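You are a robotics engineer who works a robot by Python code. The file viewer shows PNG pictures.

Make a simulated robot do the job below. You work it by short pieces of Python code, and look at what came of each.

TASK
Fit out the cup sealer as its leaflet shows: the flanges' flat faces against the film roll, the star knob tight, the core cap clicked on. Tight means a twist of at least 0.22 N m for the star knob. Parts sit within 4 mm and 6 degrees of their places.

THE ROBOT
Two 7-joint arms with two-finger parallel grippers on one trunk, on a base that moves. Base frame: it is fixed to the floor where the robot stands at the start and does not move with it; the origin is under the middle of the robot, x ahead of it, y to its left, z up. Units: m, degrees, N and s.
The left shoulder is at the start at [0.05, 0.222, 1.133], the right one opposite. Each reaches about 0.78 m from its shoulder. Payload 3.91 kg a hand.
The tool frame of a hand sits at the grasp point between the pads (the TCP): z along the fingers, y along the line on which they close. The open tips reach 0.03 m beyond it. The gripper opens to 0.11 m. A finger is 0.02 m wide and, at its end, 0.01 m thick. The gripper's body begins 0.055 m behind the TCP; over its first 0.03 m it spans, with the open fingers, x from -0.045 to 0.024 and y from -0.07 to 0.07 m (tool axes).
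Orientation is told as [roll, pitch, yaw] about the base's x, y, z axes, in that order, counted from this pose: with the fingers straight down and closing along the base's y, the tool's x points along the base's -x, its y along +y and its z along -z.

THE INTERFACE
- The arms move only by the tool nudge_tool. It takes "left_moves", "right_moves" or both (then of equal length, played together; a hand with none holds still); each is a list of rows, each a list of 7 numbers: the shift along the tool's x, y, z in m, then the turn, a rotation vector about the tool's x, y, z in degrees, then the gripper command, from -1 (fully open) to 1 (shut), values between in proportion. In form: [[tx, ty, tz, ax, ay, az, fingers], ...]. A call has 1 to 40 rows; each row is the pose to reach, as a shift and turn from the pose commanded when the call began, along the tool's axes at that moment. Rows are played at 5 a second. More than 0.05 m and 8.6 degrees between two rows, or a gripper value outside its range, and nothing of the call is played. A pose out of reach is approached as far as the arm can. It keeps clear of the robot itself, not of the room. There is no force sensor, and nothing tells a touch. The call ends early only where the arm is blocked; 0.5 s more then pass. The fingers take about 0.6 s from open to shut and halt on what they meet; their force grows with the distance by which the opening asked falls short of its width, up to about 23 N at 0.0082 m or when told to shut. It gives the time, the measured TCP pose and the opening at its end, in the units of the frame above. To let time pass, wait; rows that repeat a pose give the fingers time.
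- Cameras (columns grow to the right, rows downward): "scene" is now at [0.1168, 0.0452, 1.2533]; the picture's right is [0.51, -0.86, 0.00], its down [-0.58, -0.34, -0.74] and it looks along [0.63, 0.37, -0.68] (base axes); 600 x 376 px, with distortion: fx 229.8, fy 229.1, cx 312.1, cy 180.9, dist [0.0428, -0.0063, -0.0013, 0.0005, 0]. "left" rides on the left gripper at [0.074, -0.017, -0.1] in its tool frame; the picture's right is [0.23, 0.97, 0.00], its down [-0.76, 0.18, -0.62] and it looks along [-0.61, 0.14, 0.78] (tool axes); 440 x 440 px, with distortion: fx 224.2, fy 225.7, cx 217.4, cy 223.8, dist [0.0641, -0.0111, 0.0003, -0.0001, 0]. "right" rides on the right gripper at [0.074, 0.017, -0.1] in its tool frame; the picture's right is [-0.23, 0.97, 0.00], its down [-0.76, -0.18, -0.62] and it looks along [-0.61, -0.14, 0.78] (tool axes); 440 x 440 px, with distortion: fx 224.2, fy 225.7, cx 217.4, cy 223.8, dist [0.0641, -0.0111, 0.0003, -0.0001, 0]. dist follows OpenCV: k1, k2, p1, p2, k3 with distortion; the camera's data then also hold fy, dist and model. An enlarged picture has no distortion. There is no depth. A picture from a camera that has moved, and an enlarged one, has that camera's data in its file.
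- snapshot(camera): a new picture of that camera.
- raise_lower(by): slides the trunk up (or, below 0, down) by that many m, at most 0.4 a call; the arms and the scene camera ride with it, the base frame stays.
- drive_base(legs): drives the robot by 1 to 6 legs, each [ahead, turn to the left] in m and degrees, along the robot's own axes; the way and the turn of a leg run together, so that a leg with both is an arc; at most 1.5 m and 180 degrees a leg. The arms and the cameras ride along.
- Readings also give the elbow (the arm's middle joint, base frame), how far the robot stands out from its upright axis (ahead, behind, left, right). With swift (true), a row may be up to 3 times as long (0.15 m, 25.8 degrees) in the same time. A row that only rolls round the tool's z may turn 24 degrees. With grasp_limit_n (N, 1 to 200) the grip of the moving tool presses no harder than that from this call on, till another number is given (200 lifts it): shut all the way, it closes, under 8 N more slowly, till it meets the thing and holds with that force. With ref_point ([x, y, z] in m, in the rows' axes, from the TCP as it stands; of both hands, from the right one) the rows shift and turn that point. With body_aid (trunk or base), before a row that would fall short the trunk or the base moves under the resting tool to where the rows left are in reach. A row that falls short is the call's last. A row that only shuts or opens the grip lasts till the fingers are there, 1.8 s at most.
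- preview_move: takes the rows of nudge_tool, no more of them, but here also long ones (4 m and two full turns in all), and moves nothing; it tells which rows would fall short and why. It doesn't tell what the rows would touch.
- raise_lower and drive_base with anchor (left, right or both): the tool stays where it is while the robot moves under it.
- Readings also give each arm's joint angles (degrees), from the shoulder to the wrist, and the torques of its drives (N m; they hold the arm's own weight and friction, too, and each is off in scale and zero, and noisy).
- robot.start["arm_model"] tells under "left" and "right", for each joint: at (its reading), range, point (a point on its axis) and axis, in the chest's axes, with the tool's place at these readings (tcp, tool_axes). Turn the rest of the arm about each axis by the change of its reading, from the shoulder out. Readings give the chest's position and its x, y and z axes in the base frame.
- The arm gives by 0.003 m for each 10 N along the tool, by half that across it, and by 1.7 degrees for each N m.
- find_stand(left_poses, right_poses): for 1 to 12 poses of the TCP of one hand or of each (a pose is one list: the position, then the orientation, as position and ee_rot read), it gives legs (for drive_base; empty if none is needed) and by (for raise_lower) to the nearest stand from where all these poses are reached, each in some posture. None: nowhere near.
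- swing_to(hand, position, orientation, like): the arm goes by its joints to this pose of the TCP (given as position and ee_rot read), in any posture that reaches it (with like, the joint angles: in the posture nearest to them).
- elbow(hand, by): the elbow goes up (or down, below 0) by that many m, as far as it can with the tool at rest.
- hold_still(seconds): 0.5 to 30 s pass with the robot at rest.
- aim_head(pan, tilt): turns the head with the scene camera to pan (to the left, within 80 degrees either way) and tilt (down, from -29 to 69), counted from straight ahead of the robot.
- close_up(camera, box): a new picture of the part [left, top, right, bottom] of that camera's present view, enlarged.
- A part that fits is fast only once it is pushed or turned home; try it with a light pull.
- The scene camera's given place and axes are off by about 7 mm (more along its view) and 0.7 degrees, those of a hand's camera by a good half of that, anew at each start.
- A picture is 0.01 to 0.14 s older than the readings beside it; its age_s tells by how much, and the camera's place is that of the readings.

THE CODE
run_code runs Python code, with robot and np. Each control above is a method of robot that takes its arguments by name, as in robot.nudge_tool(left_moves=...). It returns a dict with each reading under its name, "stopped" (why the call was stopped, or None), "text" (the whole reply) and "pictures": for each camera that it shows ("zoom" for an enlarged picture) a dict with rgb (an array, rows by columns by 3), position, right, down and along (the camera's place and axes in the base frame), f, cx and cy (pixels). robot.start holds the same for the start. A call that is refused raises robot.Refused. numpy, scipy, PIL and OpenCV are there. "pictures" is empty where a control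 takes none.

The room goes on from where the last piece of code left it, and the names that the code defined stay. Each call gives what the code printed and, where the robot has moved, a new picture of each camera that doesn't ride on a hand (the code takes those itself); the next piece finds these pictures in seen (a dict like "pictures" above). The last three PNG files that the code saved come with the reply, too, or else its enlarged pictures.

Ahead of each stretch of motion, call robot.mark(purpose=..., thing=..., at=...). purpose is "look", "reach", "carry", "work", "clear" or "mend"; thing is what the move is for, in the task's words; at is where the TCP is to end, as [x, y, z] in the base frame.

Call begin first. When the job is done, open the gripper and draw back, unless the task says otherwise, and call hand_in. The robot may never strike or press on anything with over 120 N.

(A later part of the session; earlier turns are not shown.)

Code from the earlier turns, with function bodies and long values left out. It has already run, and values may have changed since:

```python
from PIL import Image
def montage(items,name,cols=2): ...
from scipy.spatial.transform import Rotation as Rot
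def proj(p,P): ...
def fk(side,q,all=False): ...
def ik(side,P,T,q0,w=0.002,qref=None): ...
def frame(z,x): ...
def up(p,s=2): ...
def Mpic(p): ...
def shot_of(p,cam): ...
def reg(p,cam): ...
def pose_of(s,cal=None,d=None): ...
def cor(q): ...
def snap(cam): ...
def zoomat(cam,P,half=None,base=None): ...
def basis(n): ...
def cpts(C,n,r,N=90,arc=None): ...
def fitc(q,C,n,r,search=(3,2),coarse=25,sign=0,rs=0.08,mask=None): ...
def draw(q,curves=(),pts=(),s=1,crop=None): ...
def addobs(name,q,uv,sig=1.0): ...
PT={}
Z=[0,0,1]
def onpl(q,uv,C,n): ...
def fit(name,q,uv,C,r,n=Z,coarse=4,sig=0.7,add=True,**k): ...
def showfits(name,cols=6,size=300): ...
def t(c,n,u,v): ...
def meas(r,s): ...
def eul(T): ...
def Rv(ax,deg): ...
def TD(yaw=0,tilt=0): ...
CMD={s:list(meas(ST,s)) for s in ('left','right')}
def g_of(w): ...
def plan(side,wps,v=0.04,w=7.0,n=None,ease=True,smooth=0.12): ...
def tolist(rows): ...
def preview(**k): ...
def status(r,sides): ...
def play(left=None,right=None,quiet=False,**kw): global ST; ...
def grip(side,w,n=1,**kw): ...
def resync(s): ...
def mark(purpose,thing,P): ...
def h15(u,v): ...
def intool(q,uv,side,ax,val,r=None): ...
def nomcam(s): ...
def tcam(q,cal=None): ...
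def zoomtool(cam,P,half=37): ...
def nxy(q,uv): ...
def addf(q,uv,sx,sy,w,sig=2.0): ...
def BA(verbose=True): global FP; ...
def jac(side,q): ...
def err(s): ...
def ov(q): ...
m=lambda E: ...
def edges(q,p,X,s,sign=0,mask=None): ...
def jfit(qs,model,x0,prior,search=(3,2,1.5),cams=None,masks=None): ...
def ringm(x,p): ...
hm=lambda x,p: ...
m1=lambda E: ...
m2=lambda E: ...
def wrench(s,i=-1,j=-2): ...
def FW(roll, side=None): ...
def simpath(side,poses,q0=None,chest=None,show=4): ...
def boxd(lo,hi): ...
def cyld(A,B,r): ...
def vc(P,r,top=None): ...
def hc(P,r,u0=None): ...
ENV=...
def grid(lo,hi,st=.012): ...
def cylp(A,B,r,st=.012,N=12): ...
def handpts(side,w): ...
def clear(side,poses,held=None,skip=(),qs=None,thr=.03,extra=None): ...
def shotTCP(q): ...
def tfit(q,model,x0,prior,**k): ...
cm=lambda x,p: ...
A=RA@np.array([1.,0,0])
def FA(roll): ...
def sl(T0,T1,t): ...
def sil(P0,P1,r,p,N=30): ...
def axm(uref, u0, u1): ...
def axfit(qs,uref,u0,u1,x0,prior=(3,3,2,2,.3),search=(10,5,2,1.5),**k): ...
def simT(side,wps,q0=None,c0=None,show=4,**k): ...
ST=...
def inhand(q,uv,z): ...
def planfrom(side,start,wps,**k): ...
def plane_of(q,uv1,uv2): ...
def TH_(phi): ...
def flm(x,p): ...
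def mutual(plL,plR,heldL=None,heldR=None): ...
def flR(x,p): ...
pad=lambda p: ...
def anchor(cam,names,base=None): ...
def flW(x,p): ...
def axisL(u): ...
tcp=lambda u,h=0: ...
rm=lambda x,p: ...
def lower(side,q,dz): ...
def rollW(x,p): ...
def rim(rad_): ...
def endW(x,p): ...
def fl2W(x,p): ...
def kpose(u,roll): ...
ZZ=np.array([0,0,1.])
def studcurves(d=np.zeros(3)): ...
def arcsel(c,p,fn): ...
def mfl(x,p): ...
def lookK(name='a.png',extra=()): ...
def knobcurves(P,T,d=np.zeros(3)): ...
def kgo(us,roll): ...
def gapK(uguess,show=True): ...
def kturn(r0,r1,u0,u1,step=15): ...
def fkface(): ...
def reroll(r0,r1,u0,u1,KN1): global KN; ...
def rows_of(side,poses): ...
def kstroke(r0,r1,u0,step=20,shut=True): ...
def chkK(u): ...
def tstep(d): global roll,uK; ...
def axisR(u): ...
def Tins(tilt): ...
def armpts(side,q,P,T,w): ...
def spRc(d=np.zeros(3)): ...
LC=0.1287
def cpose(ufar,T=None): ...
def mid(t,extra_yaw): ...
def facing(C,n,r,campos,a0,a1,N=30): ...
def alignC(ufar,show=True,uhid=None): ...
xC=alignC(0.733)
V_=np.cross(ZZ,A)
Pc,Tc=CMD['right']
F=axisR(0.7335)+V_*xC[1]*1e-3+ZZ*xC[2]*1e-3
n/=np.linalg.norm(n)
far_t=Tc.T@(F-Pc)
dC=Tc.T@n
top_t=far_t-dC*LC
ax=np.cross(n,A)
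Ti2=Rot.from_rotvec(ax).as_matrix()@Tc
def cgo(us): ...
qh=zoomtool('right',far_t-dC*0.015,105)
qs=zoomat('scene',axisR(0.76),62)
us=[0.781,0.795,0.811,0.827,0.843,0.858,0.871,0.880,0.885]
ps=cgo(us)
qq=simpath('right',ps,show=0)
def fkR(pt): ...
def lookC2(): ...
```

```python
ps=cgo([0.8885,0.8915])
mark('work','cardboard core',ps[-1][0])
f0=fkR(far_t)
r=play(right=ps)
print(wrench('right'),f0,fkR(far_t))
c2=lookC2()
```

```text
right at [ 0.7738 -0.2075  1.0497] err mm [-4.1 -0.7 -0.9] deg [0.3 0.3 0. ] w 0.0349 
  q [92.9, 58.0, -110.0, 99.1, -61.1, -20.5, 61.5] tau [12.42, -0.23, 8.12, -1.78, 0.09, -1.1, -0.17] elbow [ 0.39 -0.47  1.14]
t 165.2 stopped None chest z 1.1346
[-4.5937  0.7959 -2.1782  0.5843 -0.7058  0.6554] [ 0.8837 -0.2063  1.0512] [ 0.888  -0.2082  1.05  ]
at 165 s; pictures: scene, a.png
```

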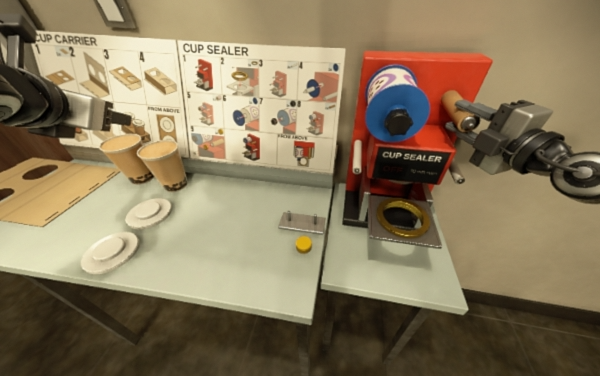

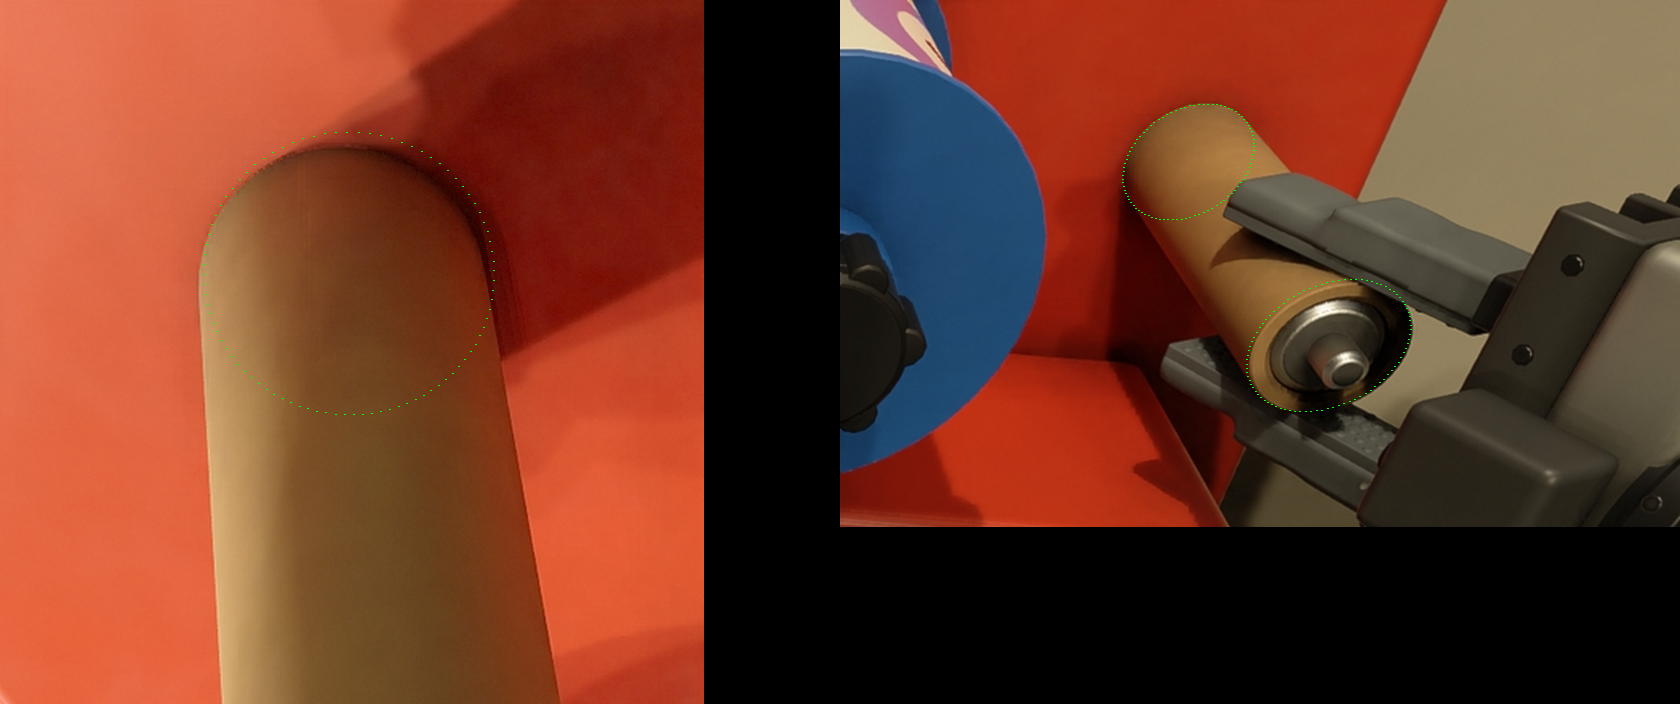

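```python
ENV['coreOn']=cyld(axisR(0.759),axisR(0.888),0.018)
CP=PT['cap'].copy();print(CP)
qcap=zoomat('scene',CP,26)
xcap,res=jfit([qcap],cm,[*(CP*1e3),15.8],[4,4,0.05,0.3],search=(8,4,2,1.5));print(xcap,res)
Image.fromarray(draw(qcap,[proj(cor(qcap),c) for c in cm(xcap,None)+[cpts(CP*[1,1,0]+[0,0,0.8015],Z,0.018)]],s=1.6)).save('a.png')
Pr,Tr=CMD['right']
CPt=np.array([0,0,0.0338])
for yaw,roll in ((20,45),(45,45),(45,70)):
    Tcg=TD(yaw,0);Pcg=np.array([CP[0],CP[1],0.8353]);prec=Pcg+[0,0,0.05]
    P1=Pr-A*0.003
    wr=[(P1-Tr[:,2]*0.075,Tr,0.06),((0.645,-0.17,1.03),sl(Tr,Tcg,0.35),0.06),((0.605,0.0,0.95),sl(Tr,Tcg,0.85),0.06),(prec+[0,0,0.02],Tcg,0.06),(prec,Tcg,0.06)]
    pa=[(P1,Tr,0.0),(P1,Tr,0.06)]+planfrom('right',(P1,Tr,0.06),wr)
    print(yaw,roll,len(pa));qa_=simpath('right',pa,show=5);clear('right',pa[2:],qs=qa_[2:],thr=0.05)
    Tf=FA(roll);Pf=axisR(0.732)-Tf@CPt
    wb=[(Pcg+[0,0,0.06],Tcg,0.0),((0.62,-0.06,0.97),sl(Tcg,Tf,0.3),0.0),((0.655,-0.18,1.04),sl(Tcg,Tf,0.8),0.0),(Pf-A*0.015,Tf,0.0),(Pf,Tf,0.0),(Pf+A*0.028,Tf,0.0)]
    pb=planfrom('right',(Pcg,Tcg,0.0),wb);qb_=simpath('right',pb,q0=qa_[-1],show=4)
```

```text
[0.6018 0.0806 0.8184]
[602.0893  80.6077 818.3647  16.1377] 0.30423425197524073
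20 45 25
0 [ 0.775 -0.207  1.051] [  93.   58. -110.   99.  -61.  -21.   61.] 0.0 0.0 [ 0.39 -0.47  1.14]
5 [ 0.697 -0.226  1.045] [ 107.   69. -125.  121.  -30.  -29.   37.] 0.0 0.0 [ 0.34 -0.5   1.16]
10 [ 0.649 -0.168  1.028] [ 118.   51. -126.  134.   22.  -62.   33.] 0.0 0.0 [ 0.4  -0.45  1.22]
15 [ 0.625 -0.083  0.989] [ 112.   27. -113.  120.   61.  -76.   49.] 0.0 0.0 [ 0.47 -0.35  1.23]
20 [0.606 0.013 0.942] [ 101.    8. -104.   94.   87.  -80.   56.] 0.0 0.0 [ 0.51 -0.25  1.19]
24 [0.602 0.081 0.885] [  90.   -4. -102.   72.   94.  -79.   56.] 0.0 0.0 [ 0.51 -0.19  1.13]
clearance mm: [(12, 'fing', 'coreOn', 1), (15, 'fing', 'spR', 0), (16, 'fing', 'box', 0), (22, 'fing', 'studR', 0), (36, 'body', 'knobOn', 16), (38, 'body', 'studR', 0), (40, 'fing', 'cap', 22), (42, 'body', 'coreOn', 0), (43, 'fing', 'peg1', 22), (44, 'body', 'studL', 15), (46, 'body', 'spR', 0), (48, 'fing', 'knobOn', 12), (49, 'body', 'box', 0), (49, 'fing', 'rack', 22)]
0 [0.602 0.081 0.856] [  87.   -5. -104.   70.   92.  -76.   55.] 0.0 0.0 [ 0.51 -0.18  1.12]
4 [ 0.615 -0.017  0.947] [ 103.   14. -106.  101.   81.  -78.   64.] 0.0 0.0 [ 0.5  -0.28  1.19]
8 [ 0.634 -0.108  0.998] [ 112.   30. -113.  123.   54.  -79.   70.] 0.0 0.0 [ 0.47 -0.36  1.23]
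12 [ 0.656 -0.173  1.035] [ 114.   43. -125.  133.   17.  -80.   71.] 0.0 0.0 [ 0.43 -0.42  1.22]
16 [ 0.713 -0.207  1.05 ] [ 110.   47. -132.  122.  -13.  -73.   76.] 0.0 0.0 [ 0.42 -0.44  1.19]
17 [ 0.726 -0.207  1.05 ] [ 110.   46. -131.  119.  -12.  -71.   77.] 0.0 0.0 [ 0.43 -0.43  1.19]
45 45 22
0 [ 0.775 -0.207  1.051] [  93.   58. -110.   99.  -61.  -21.   61.] 0.0 0.0 [ 0.39 -0.47  1.14]
5 [ 0.692 -0.222  1.044] [ 111.   69. -129.  122.  -25.  -28.   34.] 0.0 0.0 [ 0.34 -0.5   1.17]
10 [ 0.641 -0.148  1.019] [ 126.   44. -132.  132.   34.  -55.   31.] 0.0 0.0 [ 0.41 -0.43  1.26]
15 [ 0.616 -0.045  0.971] [ 118.   18. -118.  112.   79.  -63.   34.] 0.0 0.0 [ 0.48 -0.3   1.26]
20 [0.602 0.079 0.898] [  99.   -6. -111.   73.  105.  -72.   30.] 0.0 0.0 [ 0.51 -0.18  1.17]
21 [0.602 0.081 0.885] [  97.   -6. -112.   72.  104.  -71.   30.] 0.0 0.0 [ 0.51 -0.18  1.16]
clearance mm: [(11, 'fing', 'coreOn', 1), (15, 'fing', 'spR', 0), (16, 'fing', 'box', 0), (22, 'fing', 'studR', 0), (29, 'fing', 'peg1', 19), (35, 'body', 'knobOn', 13), (39, 'body', 'studR', 0), (39, 'fing', 'cap', 19), (40, 'fing', 'knobOn', 10), (42, 'body', 'coreOn', 0), (46, 'body', 'spR', 0), (46, 'body', 'studL', 12), (46, 'fing', 'rack', 19), (50, 'body', 'box', 0)]
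0 [0.602 0.081 0.856] [  94.   -7. -114.   70.  102.  -69.   29.] 0.0 0.0 [ 0.51 -0.17  1.15]
4 [ 0.614 -0.015  0.946] [ 112.   12. -116.  102.   88.  -65.   45.] 0.0 0.0 [ 0.49 -0.27  1.24]
8 [ 0.634 -0.107  0.997] [ 121.   29. -123.  124.   55.  -66.   61.] 0.0 0.0 [ 0.45 -0.36  1.26]
12 [ 0.656 -0.173  1.035] [ 120.   43. -132.  134.   16.  -74.   71.] 0.0 0.0 [ 0.42 -0.42  1.24]
16 [ 0.713 -0.207  1.05 ] [ 113.   45. -136.  122.  -12.  -74.   80.] 0.0 0.0 [ 0.43 -0.43  1.21]
17 [ 0.726 -0.207  1.05 ] [ 113.   44. -136.  119.  -12.  -72.   80.] 0.0 0.0 [ 0.43 -0.43  1.21]
45 70 22
0 [ 0.775 -0.207  1.051] [  93.   58. -110.   99.  -61.  -21.   61.] 0.0 0.0 [ 0.39 -0.47  1.14]
5 [ 0.692 -0.222  1.044] [ 111.   69. -129.  122.  -25.  -28.   34.] 0.0 0.0 [ 0.34 -0.5   1.17]
10 [ 0.641 -0.148  1.019] [ 126.   44. -132.  132.   34.  -55.   31.] 0.0 0.0 [ 0.41 -0.43  1.26]
15 [ 0.616 -0.045  0.971] [ 118.   18. -118.  112.   79.  -63.   34.] 0.0 0.0 [ 0.48 -0.3   1.26]
20 [0.602 0.079 0.898] [  99.   -6. -111.   73.  105.  -72.   30.] 0.0 0.0 [ 0.51 -0.18  1.17]
21 [0.602 0.081 0.885] [  97.   -6. -112.   72.  104.  -71.   30.] 0.0 0.0 [ 0.51 -0.18  1.16]
clearance mm: [(11, 'fing', 'coreOn', 1), (15, 'fing', 'spR', 0), (16, 'fing', 'box', 0), (22, 'fing', 'studR', 0), (29, 'fing', 'peg1', 19), (35, 'body', 'knobOn', 13), (39, 'body', 'studR', 0), (39, 'fing', 'cap', 19), (40, 'fing', 'knobOn', 10), (42, 'body', 'coreOn', 0), (46, 'body', 'spR', 0), (46, 'body', 'studL', 12), (46, 'fing', 'rack', 19), (50, 'body', 'box', 0)]
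0 [0.602 0.081 0.856] [  94.   -7. -114.   70.  102.  -69.   29.] 0.0 0.0 [ 0.51 -0.17  1.15]
4 [ 0.615 -0.017  0.947] [ 113.   10. -116.  101.   89.  -67.   40.] 0.0 0.0 [ 0.49 -0.26  1.24]
8 [ 0.634 -0.108  0.998] [ 124.   24. -126.  123.   58.  -69.   52.] 0.0 0.0 [ 0.46 -0.34  1.28]
12 [ 0.656 -0.173  1.035] [ 126.   35. -138.  133.   20.  -76.   58.] 0.0 0.0 [ 0.43 -0.39  1.27]
16 [ 0.713 -0.207  1.05 ] [ 120.   38. -146.  122.  -10.  -75.   64.] 0.0 0.0 [ 0.43 -0.41  1.24]
17 [ 0.726 -0.207  1.05 ] [ 120.   38. -145.  119.  -10.  -73.   64.] 0.0 0.0 [ 0.44 -0.4   1.24]
at 165 s; pictures: a.png
```

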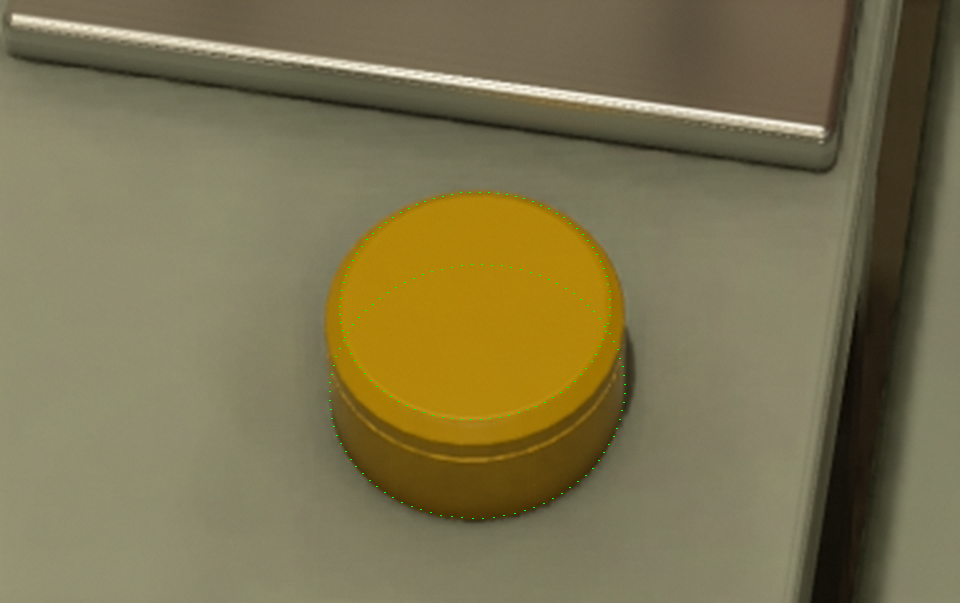

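```python
Tcg=TD(35,0);Pcg=np.array([0.6020,0.0806,0.8344]);prec=Pcg+[0,0,0.045]
P1=Pr-A*0.0025
Pb=P1-Tr[:,2]*0.07
pa0=[(P1,Tr,0.0),(P1,Tr,0.056)]+planfrom('right',(P1,Tr,0.056),[(Pb,Tr,0.058)],n=3)
wr=[((0.64,-0.165,1.025),sl(Tr,Tcg,0.35),0.06),((0.603,0.0,0.945),sl(Tr,Tcg,0.85),0.06),(prec+[0,0,0.02],Tcg,0.06),(prec,Tcg,0.06)]
pa=planfrom('right',pa0[-1],wr,w=7.5)
qa_=simpath('right',pa0+pa,show=0);clear('right',(pa0+pa)[2:],qs=qa_[2:],thr=0.045)
r=robot.preview_move(right_moves=tolist(rows_of('right',pa0+pa)));print(len(pa),r['text'][:200])
if 'every row' in r['text']:
    mark('clear','cardboard core',Pb)
    r=play(right=pa0)
    qcore1=zoomat('right',axisR(0.775),80);qcore2=zoomat('scene',axisR(0.80),45)
    mark('reach','core cap',Pcg)
    r=play(right=pa)
    qc=zoomtool('right',np.array([0,0,0.062]),42)
    xt,res=tfit(qc,cm,[0,0,(prec[2]-CP[2])*1e3,16.0],[3,3,0.3,1],search=(8,4,2,1.5));print(xt,res)
    montage([draw(qcore1,[proj(cor(qcore1),cpts(axisR(u),A,0.018)) for u in (0.888,0.888-LC)],s=1.6),draw(qcore2,[],s=1.17),draw(qc,[proj(tcam(qc),c) for c in cm(xt,None)+[cpts(np.r_[xt[:2]*1e-3,prec[2]-0.8015],Z,0.018)]],s=1.6)],'a.png')
```

```text
clearance mm: [(10, 'fing', 'coreOn', 0), (13, 'fing', 'spR', 0), (18, 'fing', 'box', 0), (20, 'fing', 'studR', 0), (31, 'fing', 'peg1', 20), (34, 'fing', 'cap', 20), (37, 'body', 'knobOn', 14), (38, 'body', 'studR', 0), (41, 'body', 'coreOn', 0), (41, 'fing', 'rack', 20)]
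18 every row is in reach
right at [ 0.7155 -0.244   1.0492] err mm [ 0.1 -1.2 -0.8] deg [ 0.2  0.  -0.1] w 0.0571 
  q [91.2, 71.6, -109.3, 111.3, -66.9, -20.1, 61.9] tau [9.31, -0.65, 7.48, 0.64, -0.17, -0.75, -0.11] elbow [ 0.33 -0.51  1.13]
t 167.0 stopped None chest z 1.1371
right at [0.6028 0.0804 0.8769] err mm [ 0.8 -0.2 -2.5] deg [0.2 0.1 0.1] w 0.0593 
  q [87.8, -3.7, -100.9, 72.1, 91.4, -79.0, 40.8] tau [13.78, -0.11, 6.25, 0.34, -0.01, 0.13, -0.08] elbow [ 0.52 -0.19  1.12]
t 171.0 stopped None chest z 1.1373
[-1.0649  0.0155 61.0297 16.1618] 0.17748911721170466
at 171 s; pictures: scene, a.png
```

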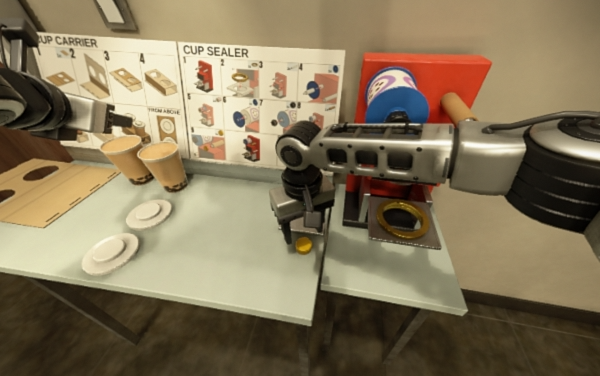

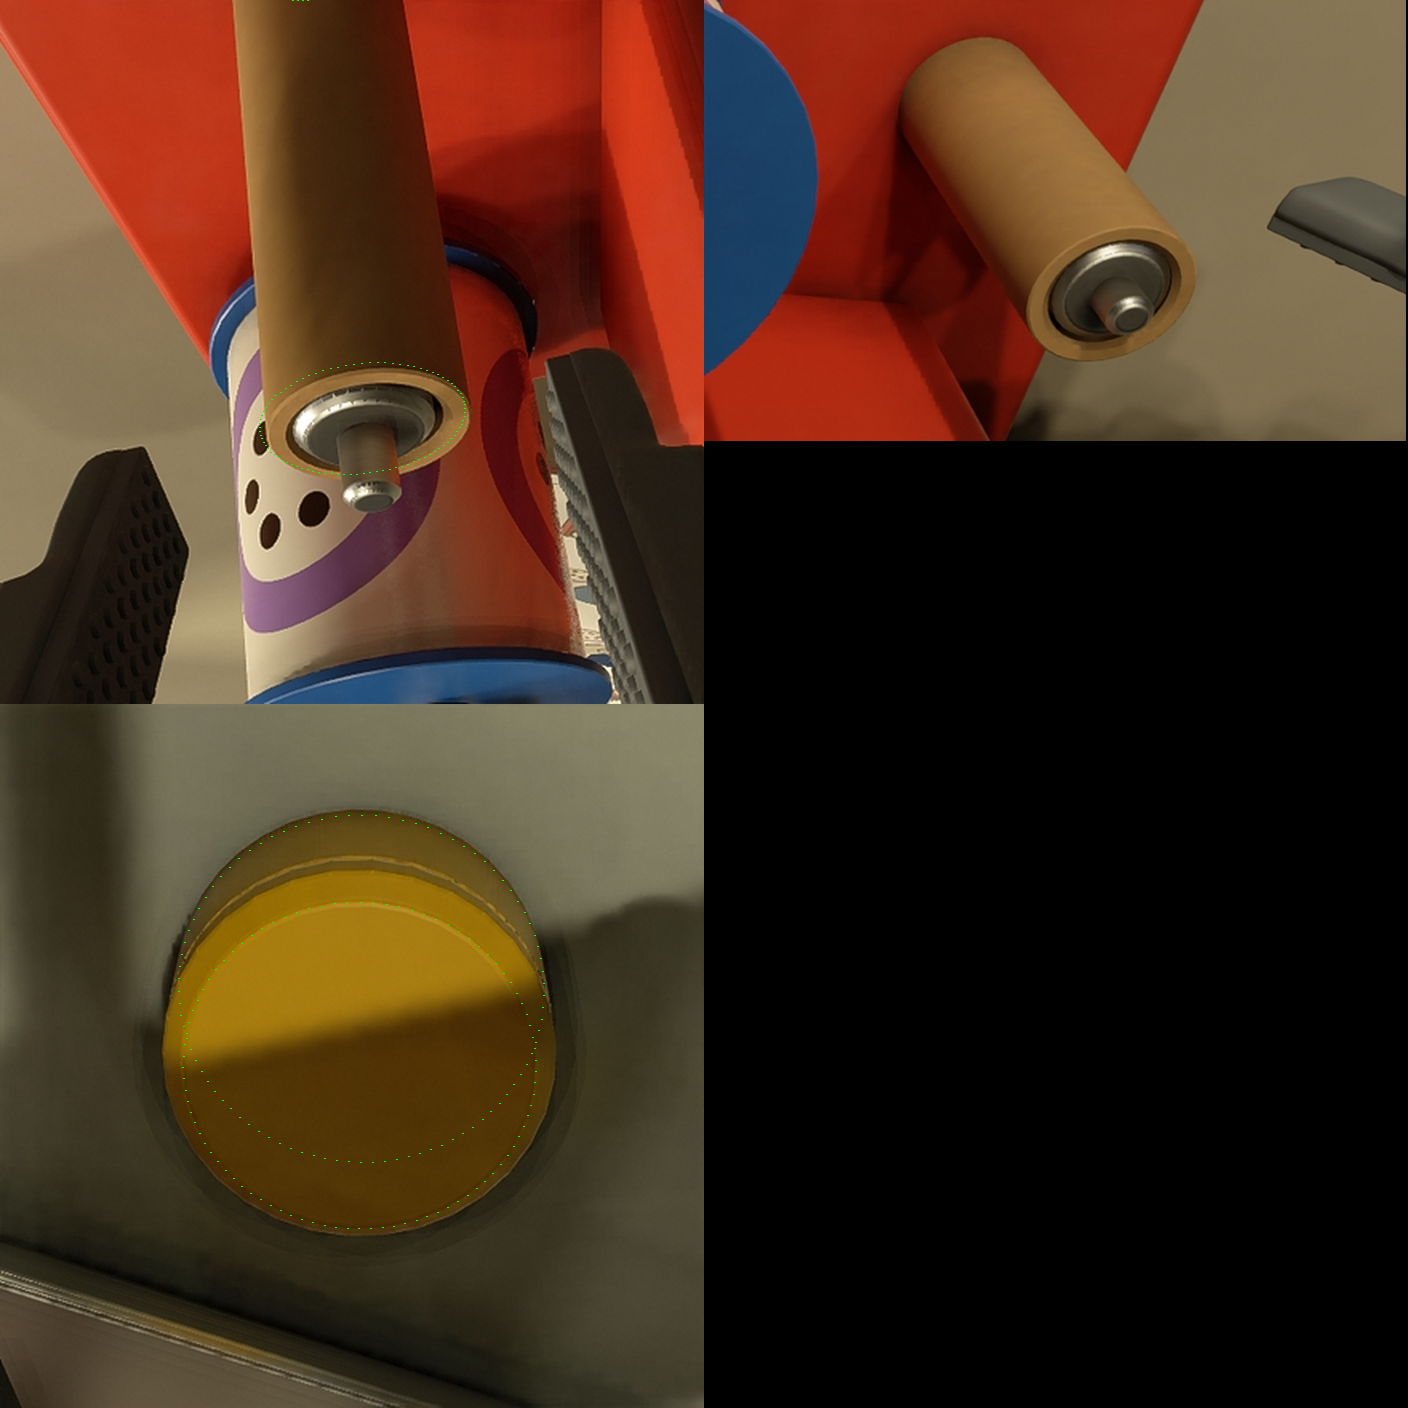

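```python
print(fkR(np.zeros(3)),CMD['right'][0])
Pcg2=Pcg+Tcg@np.array([-0.0007,0,0]);Pcg2[2]=0.8352
mark('reach','core cap',Pcg2)
ps=plan('right',[(Pcg2,Tcg,0.052)],v=0.018)
r=play(right=ps+[(Pcg2,Tcg,0.0)],grasp_limit_n=200)
print(fkR(np.zeros(3)))
qc2=zoomtool('right',np.array([0,0,0.02]),50)
xt2,res=tfit(qc2,cm,[0,0,(Pcg2[2]-CP[2])*1e3,16.15],[3,3,0.1,1],search=(8,4,2,1.5));print(xt2,res)
xt3,res=tfit(qc2,cm,xt2*[1,1,1,0]+[0,0,0,16.16],[3,3,3,0.01],search=(2,1.5));print(xt3,res)
Image.fromarray(draw(qc2,[proj(tcam(qc2),c) for c in cm(xt2,None)+[cpts(np.r_[xt2[:2]*1e-3,Pcg2[2]-0.8015],Z,0.018)]],s=2)).save('a.png')
```

```text
[0.6006 0.0796 0.8759] [0.602  0.0806 0.8794]
right at [0.6019 0.0801 0.8337] err mm [-0.7 -0.9 -1.5] deg [0.2 0.1 0.1] w 0.035 
  q [84.3, -5.1, -104.7, 69.1, 89.9, -74.6, 39.8] tau [13.65, -0.99, 6.12, -0.13, 0.01, 0.06, -0.1] elbow [ 0.51 -0.18  1.1 ]
t 173.1 stopped None chest z 1.1335
[0.601  0.0804 0.8349]
[-0.9535 -0.363  16.8347 16.2376] 0.201433522887838
[-0.5943 -0.2642 16.2731 16.1601] 0.1863350284215611
at 173 s; pictures: scene, a.png
```

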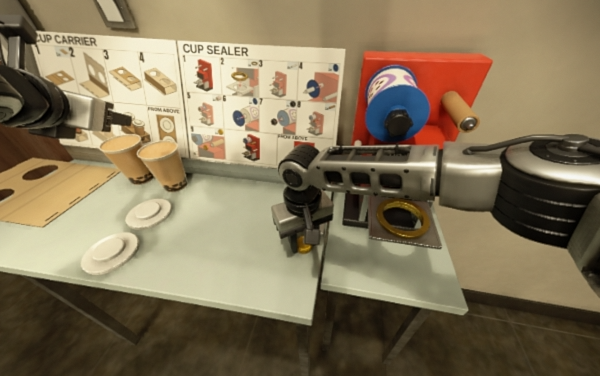

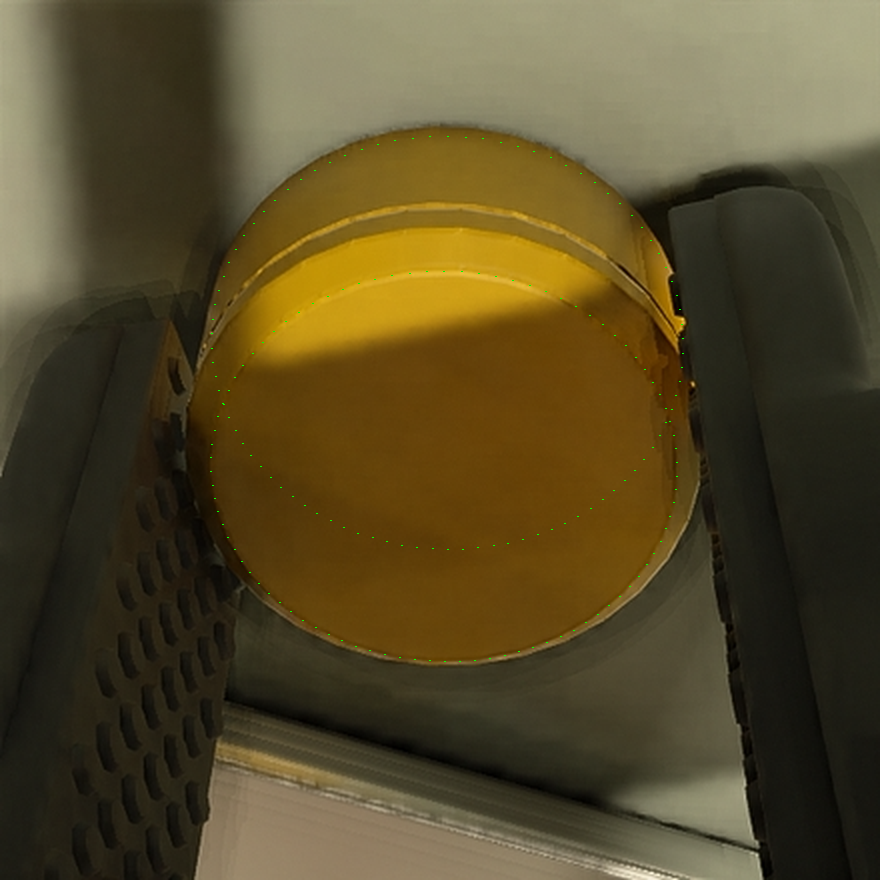

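```python
ENV.pop('cap')
CPt=np.array([-0.0007,-0.0003,0.0345]);Tf=FA(45)
heldP=cylp([0,0,0.016],[0,0,0.0345],0.018,0.008)
def ppose(u): return axisR(u)-Tf@CPt,Tf
Pf=ppose(0.732)[0]
wb=[(Pcg2+[0,0,0.055],Tcg,0.0),((0.615,-0.06,0.965),sl(Tcg,Tf,0.3),0.0),((0.655,-0.18,1.04),sl(Tcg,Tf,0.8),0.0),(Pf-A*0.015,Tf,0.0),(Pf,Tf,0.0)]
pb=plan('right',wb);qb_=np.array(simpath('right',pb,show=0));print(len(pb),qb_.max(0).round(),qb_.min(0).round())
clear('right',[(P,T,0.036) for P,T,w in pb],held=heldP,qs=qb_,thr=0.045,skip=(('held','table'),('fing','table')))
r=robot.preview_move(right_moves=tolist(rows_of('right',pb)));print(r['text'][:200])
qref=zoomat('scene',axisR(0.745),30)
if 'every row' in r['text']:
    mark('carry','core cap',Pf)
    r=play(right=pb)
    def capcurves(P,T):
        n=T[:,2];return [cpts(P+T@CPt,n,0.018),cpts(P+T@CPt-n*0.0181,n,0.01616)]
    def lookP(name='a.png'):
        Pm,Tm=meas(ST,'right')
        qh=zoomtool('right',np.array([0,0,0.04]),55);qs=zoomat('scene',axisR(0.745),30)
        cc=[cpts(axisR(0.759)-ZZ*0.0007,A,0.018)]+capcurves(Pm,Tm)
        montage([draw(qh,[proj(cor(qh),c) for c in cc],s=1.7),draw(qs,[proj(cor(qs),c) for c in cc],s=1.3)],name)
        return qh,qs
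    qh,qs=lookP()
```

```text
17 [ 110.   53. -102.  134.   91.  -74.   70.] [  87.   -5. -125.   70.  -14.  -79.   40.]
clearance mm: [(15, 'fing', 'rack', 0), (16, 'held', 'studR', 16), (20, 'held', 'rack', 0), (25, 'fing', 'studR', 16), (27, 'held', 'coreOn', 16), (29, 'fing', 'peg1', 0), (30, 'held', 'spR', 16), (32, 'fing', 'coreOn', 16), (35, 'body', 'knobOn', 5), (35, 'fing', 'spR', 16), (38, 'held', 'peg1', 1)]
every row is in reach
right at [ 0.6985 -0.2094  1.0499] err mm [ 1.  -1.7  0.1] deg [0.1 0.  0. ] w 0.035 
  q [102.1, 53.0, -123.2, 125.8, -15.4, -73.3, 69.4] tau [11.02, -0.8, 6.71, 0.87, -0.81, -0.41, -0.1] elbow [ 0.41 -0.46  1.17]
t 177.0 stopped None chest z 1.1359
at 177 s; pictures: scene, a.png
```

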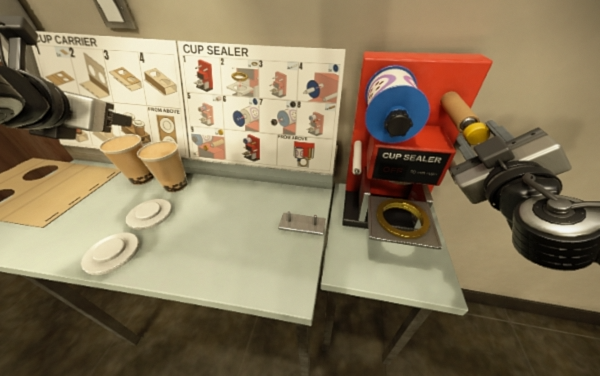

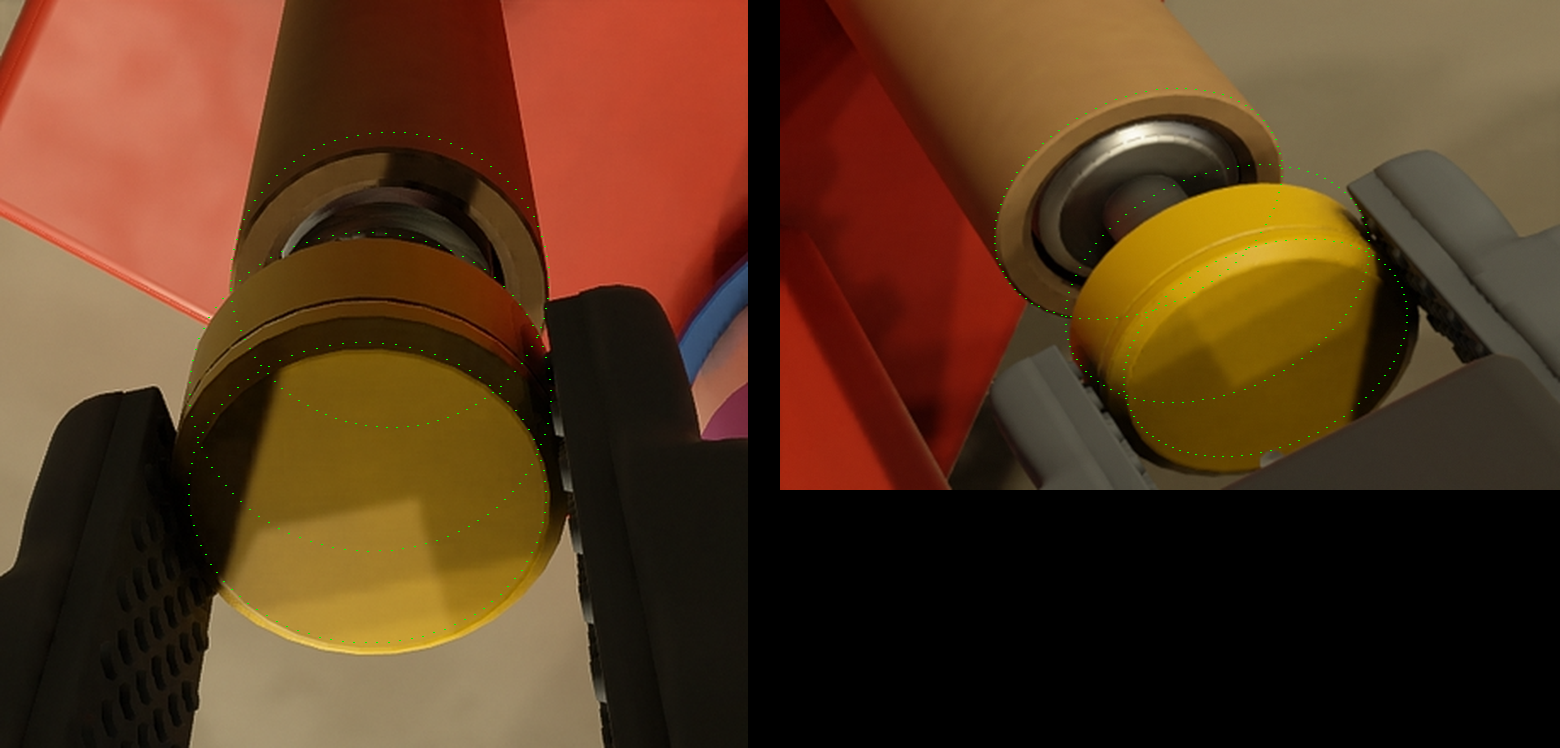

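```python
def D3(x): return (A*x[0]+V_*x[1]+ZZ*x[2])*1e-3
qref2=dict(qcore2)
def mref(x,p):
    d=D3(x[:3]);return [cpts(axisR(0.7444)+d+A*x[5]*1e-3,A,x[6]*1e-3,30),cpts(axisR(0.759)+d+V_*x[3]*1e-3+ZZ*x[4]*1e-3,A,0.018,80),cpts(axisR(0.7595)+d,A,x[7]*1e-3,60)]
qz=qcore1
xr,e=jfit([qz],mref,[-1.5,0,0,0,-0.7,0,4.9,12.5],[2,2,2,1,1,1,0.3,0.1],search=(6,3,2,1.5));print('hand ref',xr.round(2),e)
xr2,e=jfit([qcore2],mref,[-1.5,0,0,0,-0.7,0,4.9,12.5],[2,2,2,1,1,1,0.3,0.1],search=(6,3,2,1.5));print('scene ref',xr2.round(2),e)
def alignP(uf):
    qh=zoomtool('right',np.array([0,0,0.04]),55);qs=zoomat('scene',axisR(0.742),32)
    qh['rgb']=(255*(qh['rgb']/255.)**0.7).astype(np.uint8)
    cams=[];cur=[]
    for q in (qh,qs):
        p=cor(q)
        def mco(x,p):
            d=D3(x)-ZZ*0.0007
            return [facing(axisR(0.759)+d,A,0.018,p['position'],-80,80)]+sil(axisR(0.762)+d,axisR(0.79)+d,0.018,p,12)
        xs,e=jfit([q],mco,[0,0,0],[1.5,2,2],search=(12,6,3,1.5));print(q['cam'],'core shift',xs.round(2),round(e,2))
        cur.append([proj(p,c) for c in mco(xs,p)]);p=dict(p);p['position']=p['position']-D3(xs);cams.append(p)
    def mc(x,p):
        F=axisR(x[0]*1e-3)+V_*x[1]*1e-3+ZZ*x[2]*1e-3;n=A+V_*np.radians(x[3])+ZZ*np.radians(x[4]);n/=np.linalg.norm(n)
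        return [facing(F,n,x[6]*1e-3,p['position'],-65,65),facing(F-n*x[5]*1e-3,n,0.01616,p['position'],-120,120,60)]
    x,e=jfit([qh,qs],mc,[uf*1e3,0,0,0,0,17.5,18.0],[2,3,3,0.5,0.5,1,0.15],search=(14,7,3,1.5),cams=cams)
    print('cap face u,dv,dz,yaw,pitch,h,r',x.round(2),round(e,2))
    return x,[draw(q,[proj(p,c) for c in mc(x,p)]+cu,s=s) for q,p,cu,s in zip((qh,qs),cams,cur,(1.6,1.17))]
xP,ims=alignP(0.732)
montage(ims+[draw(qz,[proj(cor(qz),c) for c in mref(xr,None)],s=1.6),draw(qcore2,[proj(cor(qcore2),c) for c in mref(xr2,None)],s=1.17)],'a.png')
```

```text
hand ref [-0.95  0.25 -0.32 -0.15 -0.76  0.26  3.3  12.53] 0.2480864290909042
scene ref [ 9.29 -4.99 -5.37 -0.58 -0.48  1.33  4.37 13.32] 0.2371501560039725
right core shift [-1.5   0.54  0.87] 0.15
scene core shift [-1.93 -0.11 -0.01] 0.17
cap face u,dv,dz,yaw,pitch,h,r [732.51  -2.15  -1.23  -0.2   -0.13  17.9   17.99] 0.32
at 177 s; pictures: a.png
```

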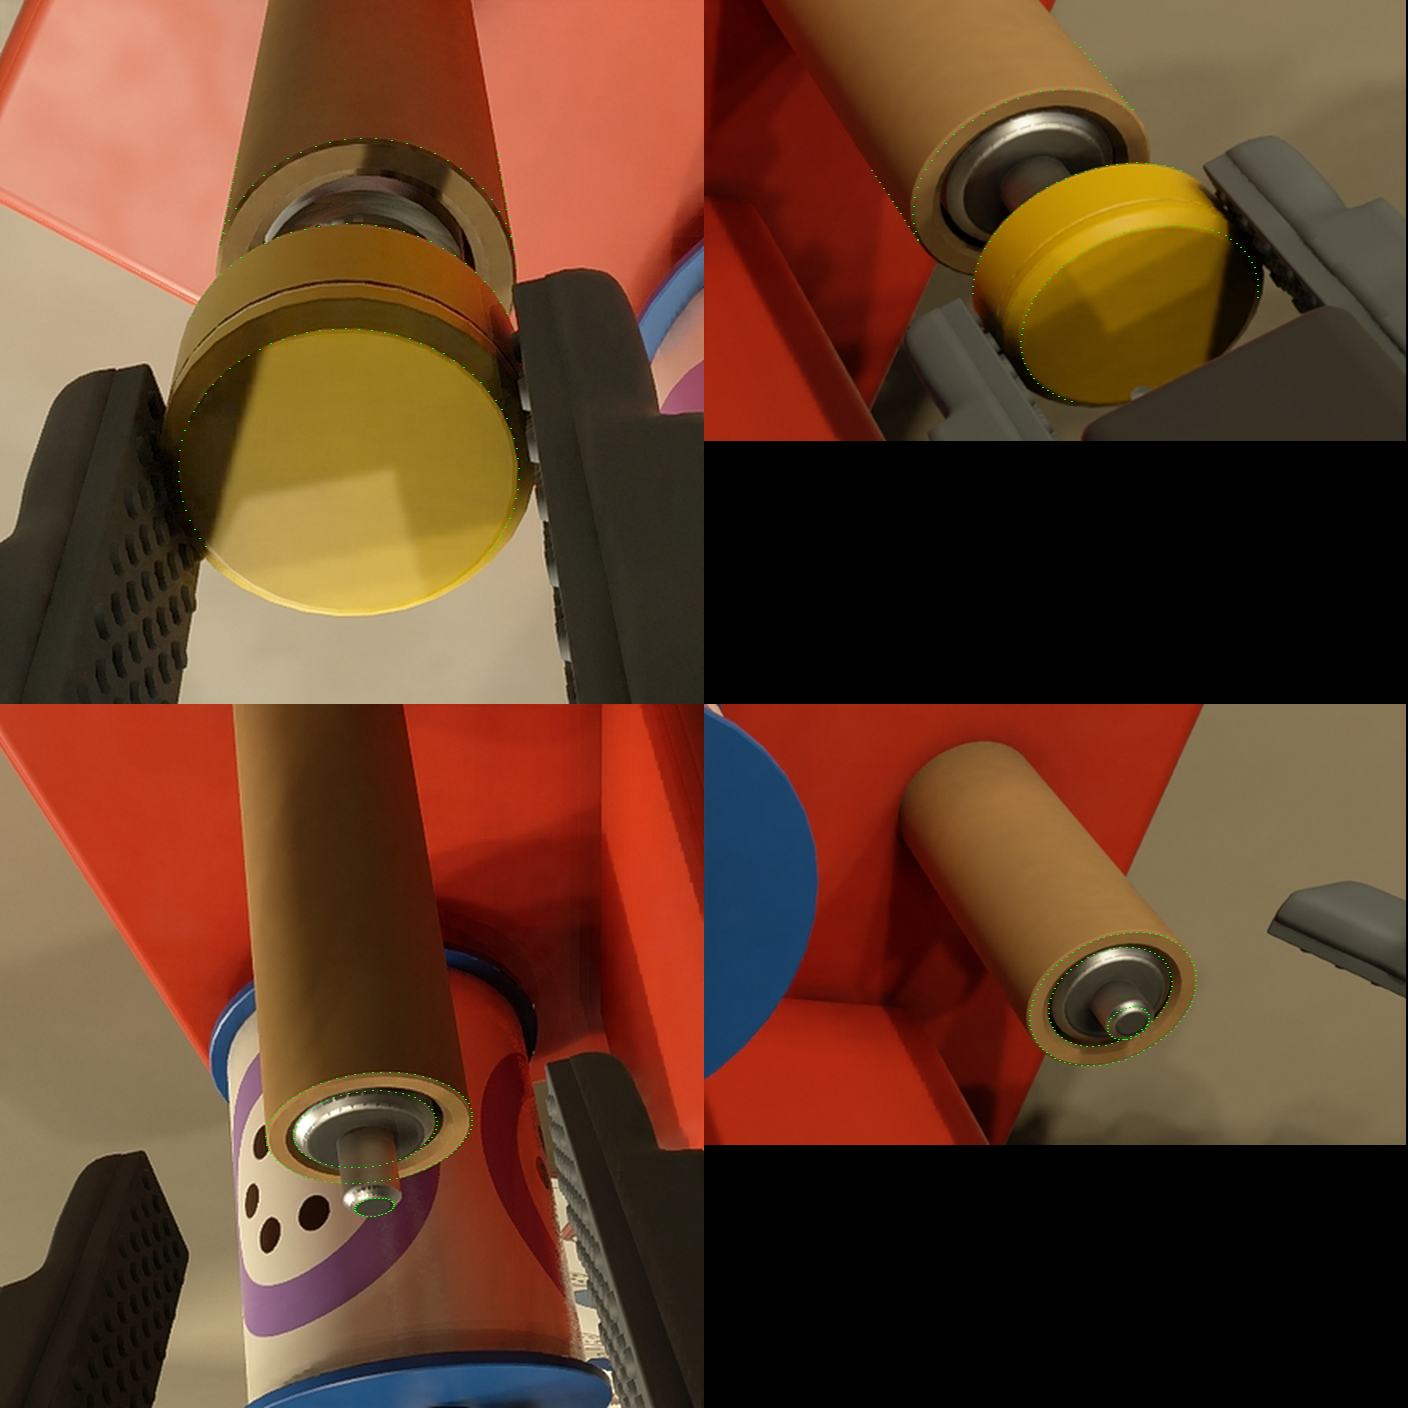

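```python
Pc,Tc=CMD['right']
F=axisR(0.7325)+V_*xP[1]*1e-3*0.9+ZZ*xP[2]*1e-3*0.9
CPt2=Tc.T@(F-Pc);print(CPt2)
def ppose(u): return axisR(u)-Tf@CPt2,Tf
def pgo(us): return [ppose(u)+(0.0,) for u in us]
mark('carry','core cap',ppose(0.748)[0])
f0=fkR(CPt2)
r=play(right=pgo([0.739,0.744,0.748]))
print(wrench('right'),f0,fkR(CPt2))
xP2,ims=alignP(0.748);montage(ims,'a.png')
```

```text
[ 0.0015 -0.0009  0.035 ]
right at [ 0.7139 -0.2071  1.0492] err mm [ 0.9 -1.5 -1.7] deg [0.1 0.1 0.1] w 0.035 
  q [101.7, 51.3, -122.0, 122.4, -14.4, -71.5, 69.6] tau [10.68, -2.22, 6.91, 0.75, -0.75, -0.4, -0.03] elbow [ 0.42 -0.45  1.16]
t 178.0 stopped None chest z 1.1359
[-2.9575 -5.2844  1.8454 -0.0724  0.3095  1.006 ] [ 0.7318 -0.2112  1.0479] [ 0.7475 -0.2086  1.0496]
right core shift [-1.36 -0.64 -0.63] 0.16
scene core shift [-1.57 -0.32 -0.2 ] 0.23
cap face u,dv,dz,yaw,pitch,h,r [748.02   0.2    0.02  -0.24  -0.11  17.75  18.06] 0.26
at 178 s; pictures: scene, a.png
```

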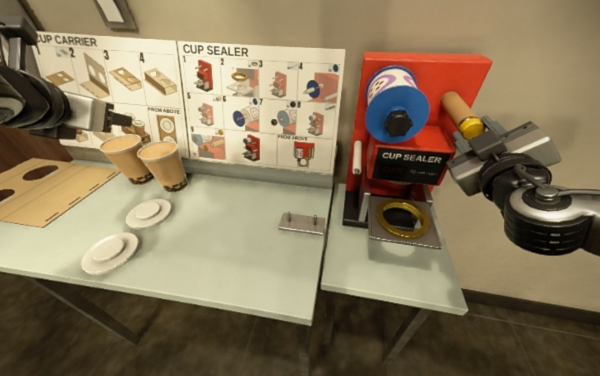

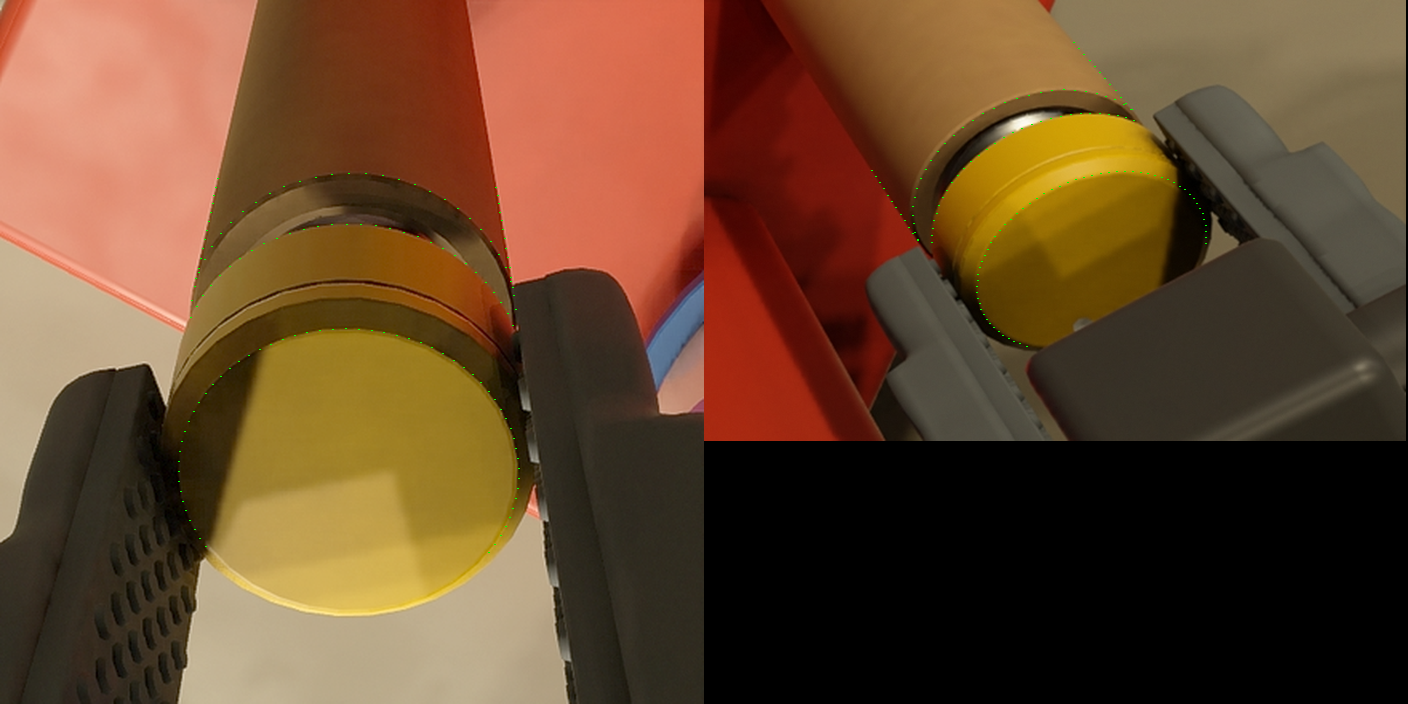

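```python
mark('work','core cap',ppose(0.760)[0])
f0=fkR(CPt2)
r=play(right=pgo([0.752,0.756,0.760]))
print(wrench('right'),f0,fkR(CPt2))
def lookP2(g=0.7):
    qh=zoomtool('right',np.array([0.005,0,0.03]),50);qs=zoomat('scene',axisR(0.752),26)
    qh['rgb']=(255*(qh['rgb']/255.)**g).astype(np.uint8)
    xt,res=tfit(qh,cm,[-0.7,-0.3,16.4,16.16],[0.3,0.3,4,0.05],search=(10,5,2,1.5));print('cap top in hand',xt.round(2),round(res,2))
    montage([draw(qh,[],s=1.7),draw(qs,[],s=1.3)],'a.png');return qh,qs
w_=lookP2()
```

```text
right at [ 0.7218 -0.2067  1.0487] err mm [-3.2 -1.2 -2.2] deg [0.2 0.1 0.1] w 0.035 
  q [101.3, 50.4, -121.3, 120.3, -13.9, -70.2, 69.7] tau [11.34, -2.52, 7.39, -1.07, -0.85, -0.18, -0.11] elbow [ 0.42 -0.45  1.16]
t 178.9 stopped None chest z 1.136
[-8.2201 -0.7396  0.1367  0.0801  0.002  -0.1078] [ 0.7475 -0.2086  1.0496] [ 0.7568 -0.2075  1.0493]
cap top in hand [-0.6  -0.28 16.43 16.17] 0.17
at 179 s; pictures: scene, a.png
```

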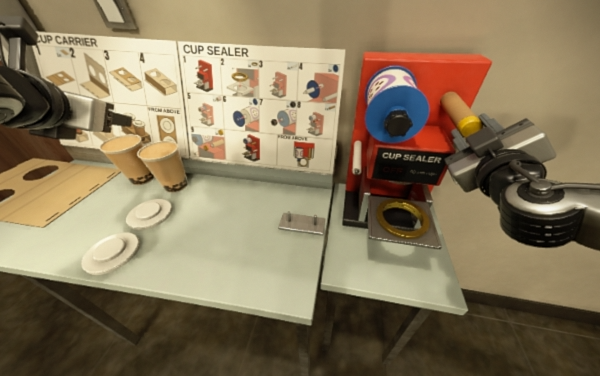

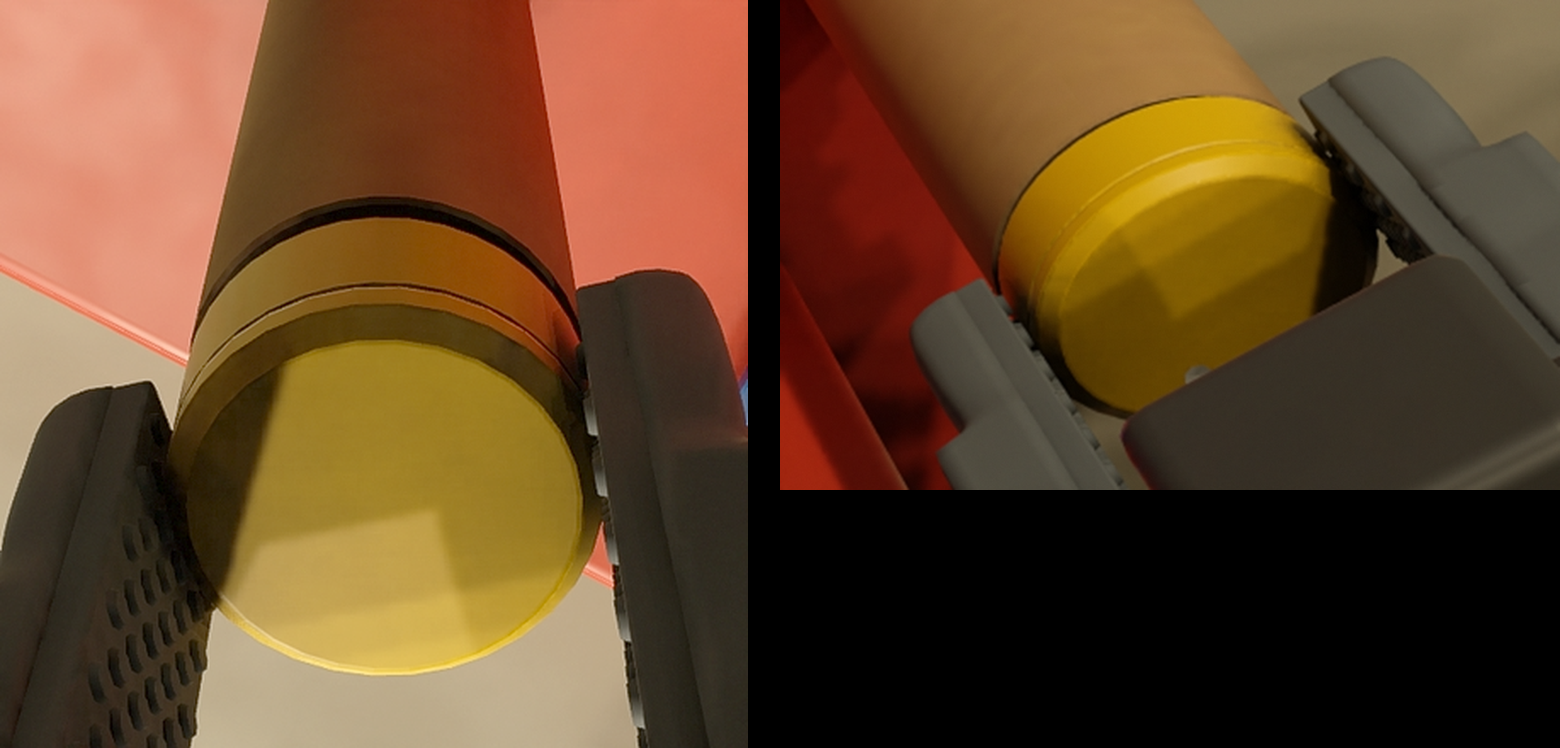

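```python
def gapP(qh=None):
    if qh is None:
        qh=zoomtool('right',np.array([0.005,0,0.03]),50);qh['rgb']=(255*(qh['rgb']/255.)**0.7).astype(np.uint8)
    p=tcam(qh);g=qh['rgb'].astype(float).mean(2)
    from scipy.ndimage import map_coordinates
    zs=np.arange(28,46,0.1)*1e-3;prof=[]
    for z in zs:
        uv=proj(p,facing(np.array([-0.0007,-0.0003,z]),ZZ,0.018,p['position'],-20,20,15));prof.append(map_coordinates(g,[uv[:,1],uv[:,0]],order=1).mean())
    prof=np.array(prof);d=np.gradient(prof);i=np.argmin(d);j=i+np.argmax(d[i:])
    print('cap rim z %.1f core edge z %.1f'%(zs[i]*1e3,zs[j]*1e3),'min',prof.min().round(),'levels',prof[::10].round())
    return zs[j]-zs[i]
gapP(w_[0])
mark('work','core cap',ppose(0.7645)[0])
f0=fkR(CPt2)
r=play(right=pgo([0.7625,0.7645]))
print(wrench('right'),f0,fkR(CPt2))
w2_=lookP2();gapP(w2_[0])
```

```text
cap rim z 34.8 core edge z 39.2 min 6.0 levels [76. 77. 77. 77. 77. 76. 76. 32.  6.  6. 26. 27. 61. 60. 60. 61. 61. 62.]
right at [ 0.7238 -0.2065  1.05  ] err mm [-5.7 -1.  -0.9] deg [0.1 0.1 0. ] w 0.035 
  q [101.1, 50.3, -121.1, 119.8, -13.8, -69.9, 69.7] tau [11.82, -2.46, 8.3, -2.37, -0.86, 0.15, -0.12] elbow [ 0.42 -0.45  1.16]
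t 179.6 stopped None chest z 1.1349
[-6.1554  0.3962 -1.1398  0.0079 -0.3527 -0.3813] [ 0.7568 -0.2075  1.0493] [ 0.759  -0.2082  1.0486]
cap top in hand [-0.6  -0.3  16.39 16.17] 0.21
cap rim z 34.8 core edge z 38.7 min 4.0 levels [73. 74. 73. 74. 73. 72. 70. 25.  5. 15. 25. 56. 57. 57. 57. 58. 59. 59.]
at 180 s; pictures: scene, a.png
```

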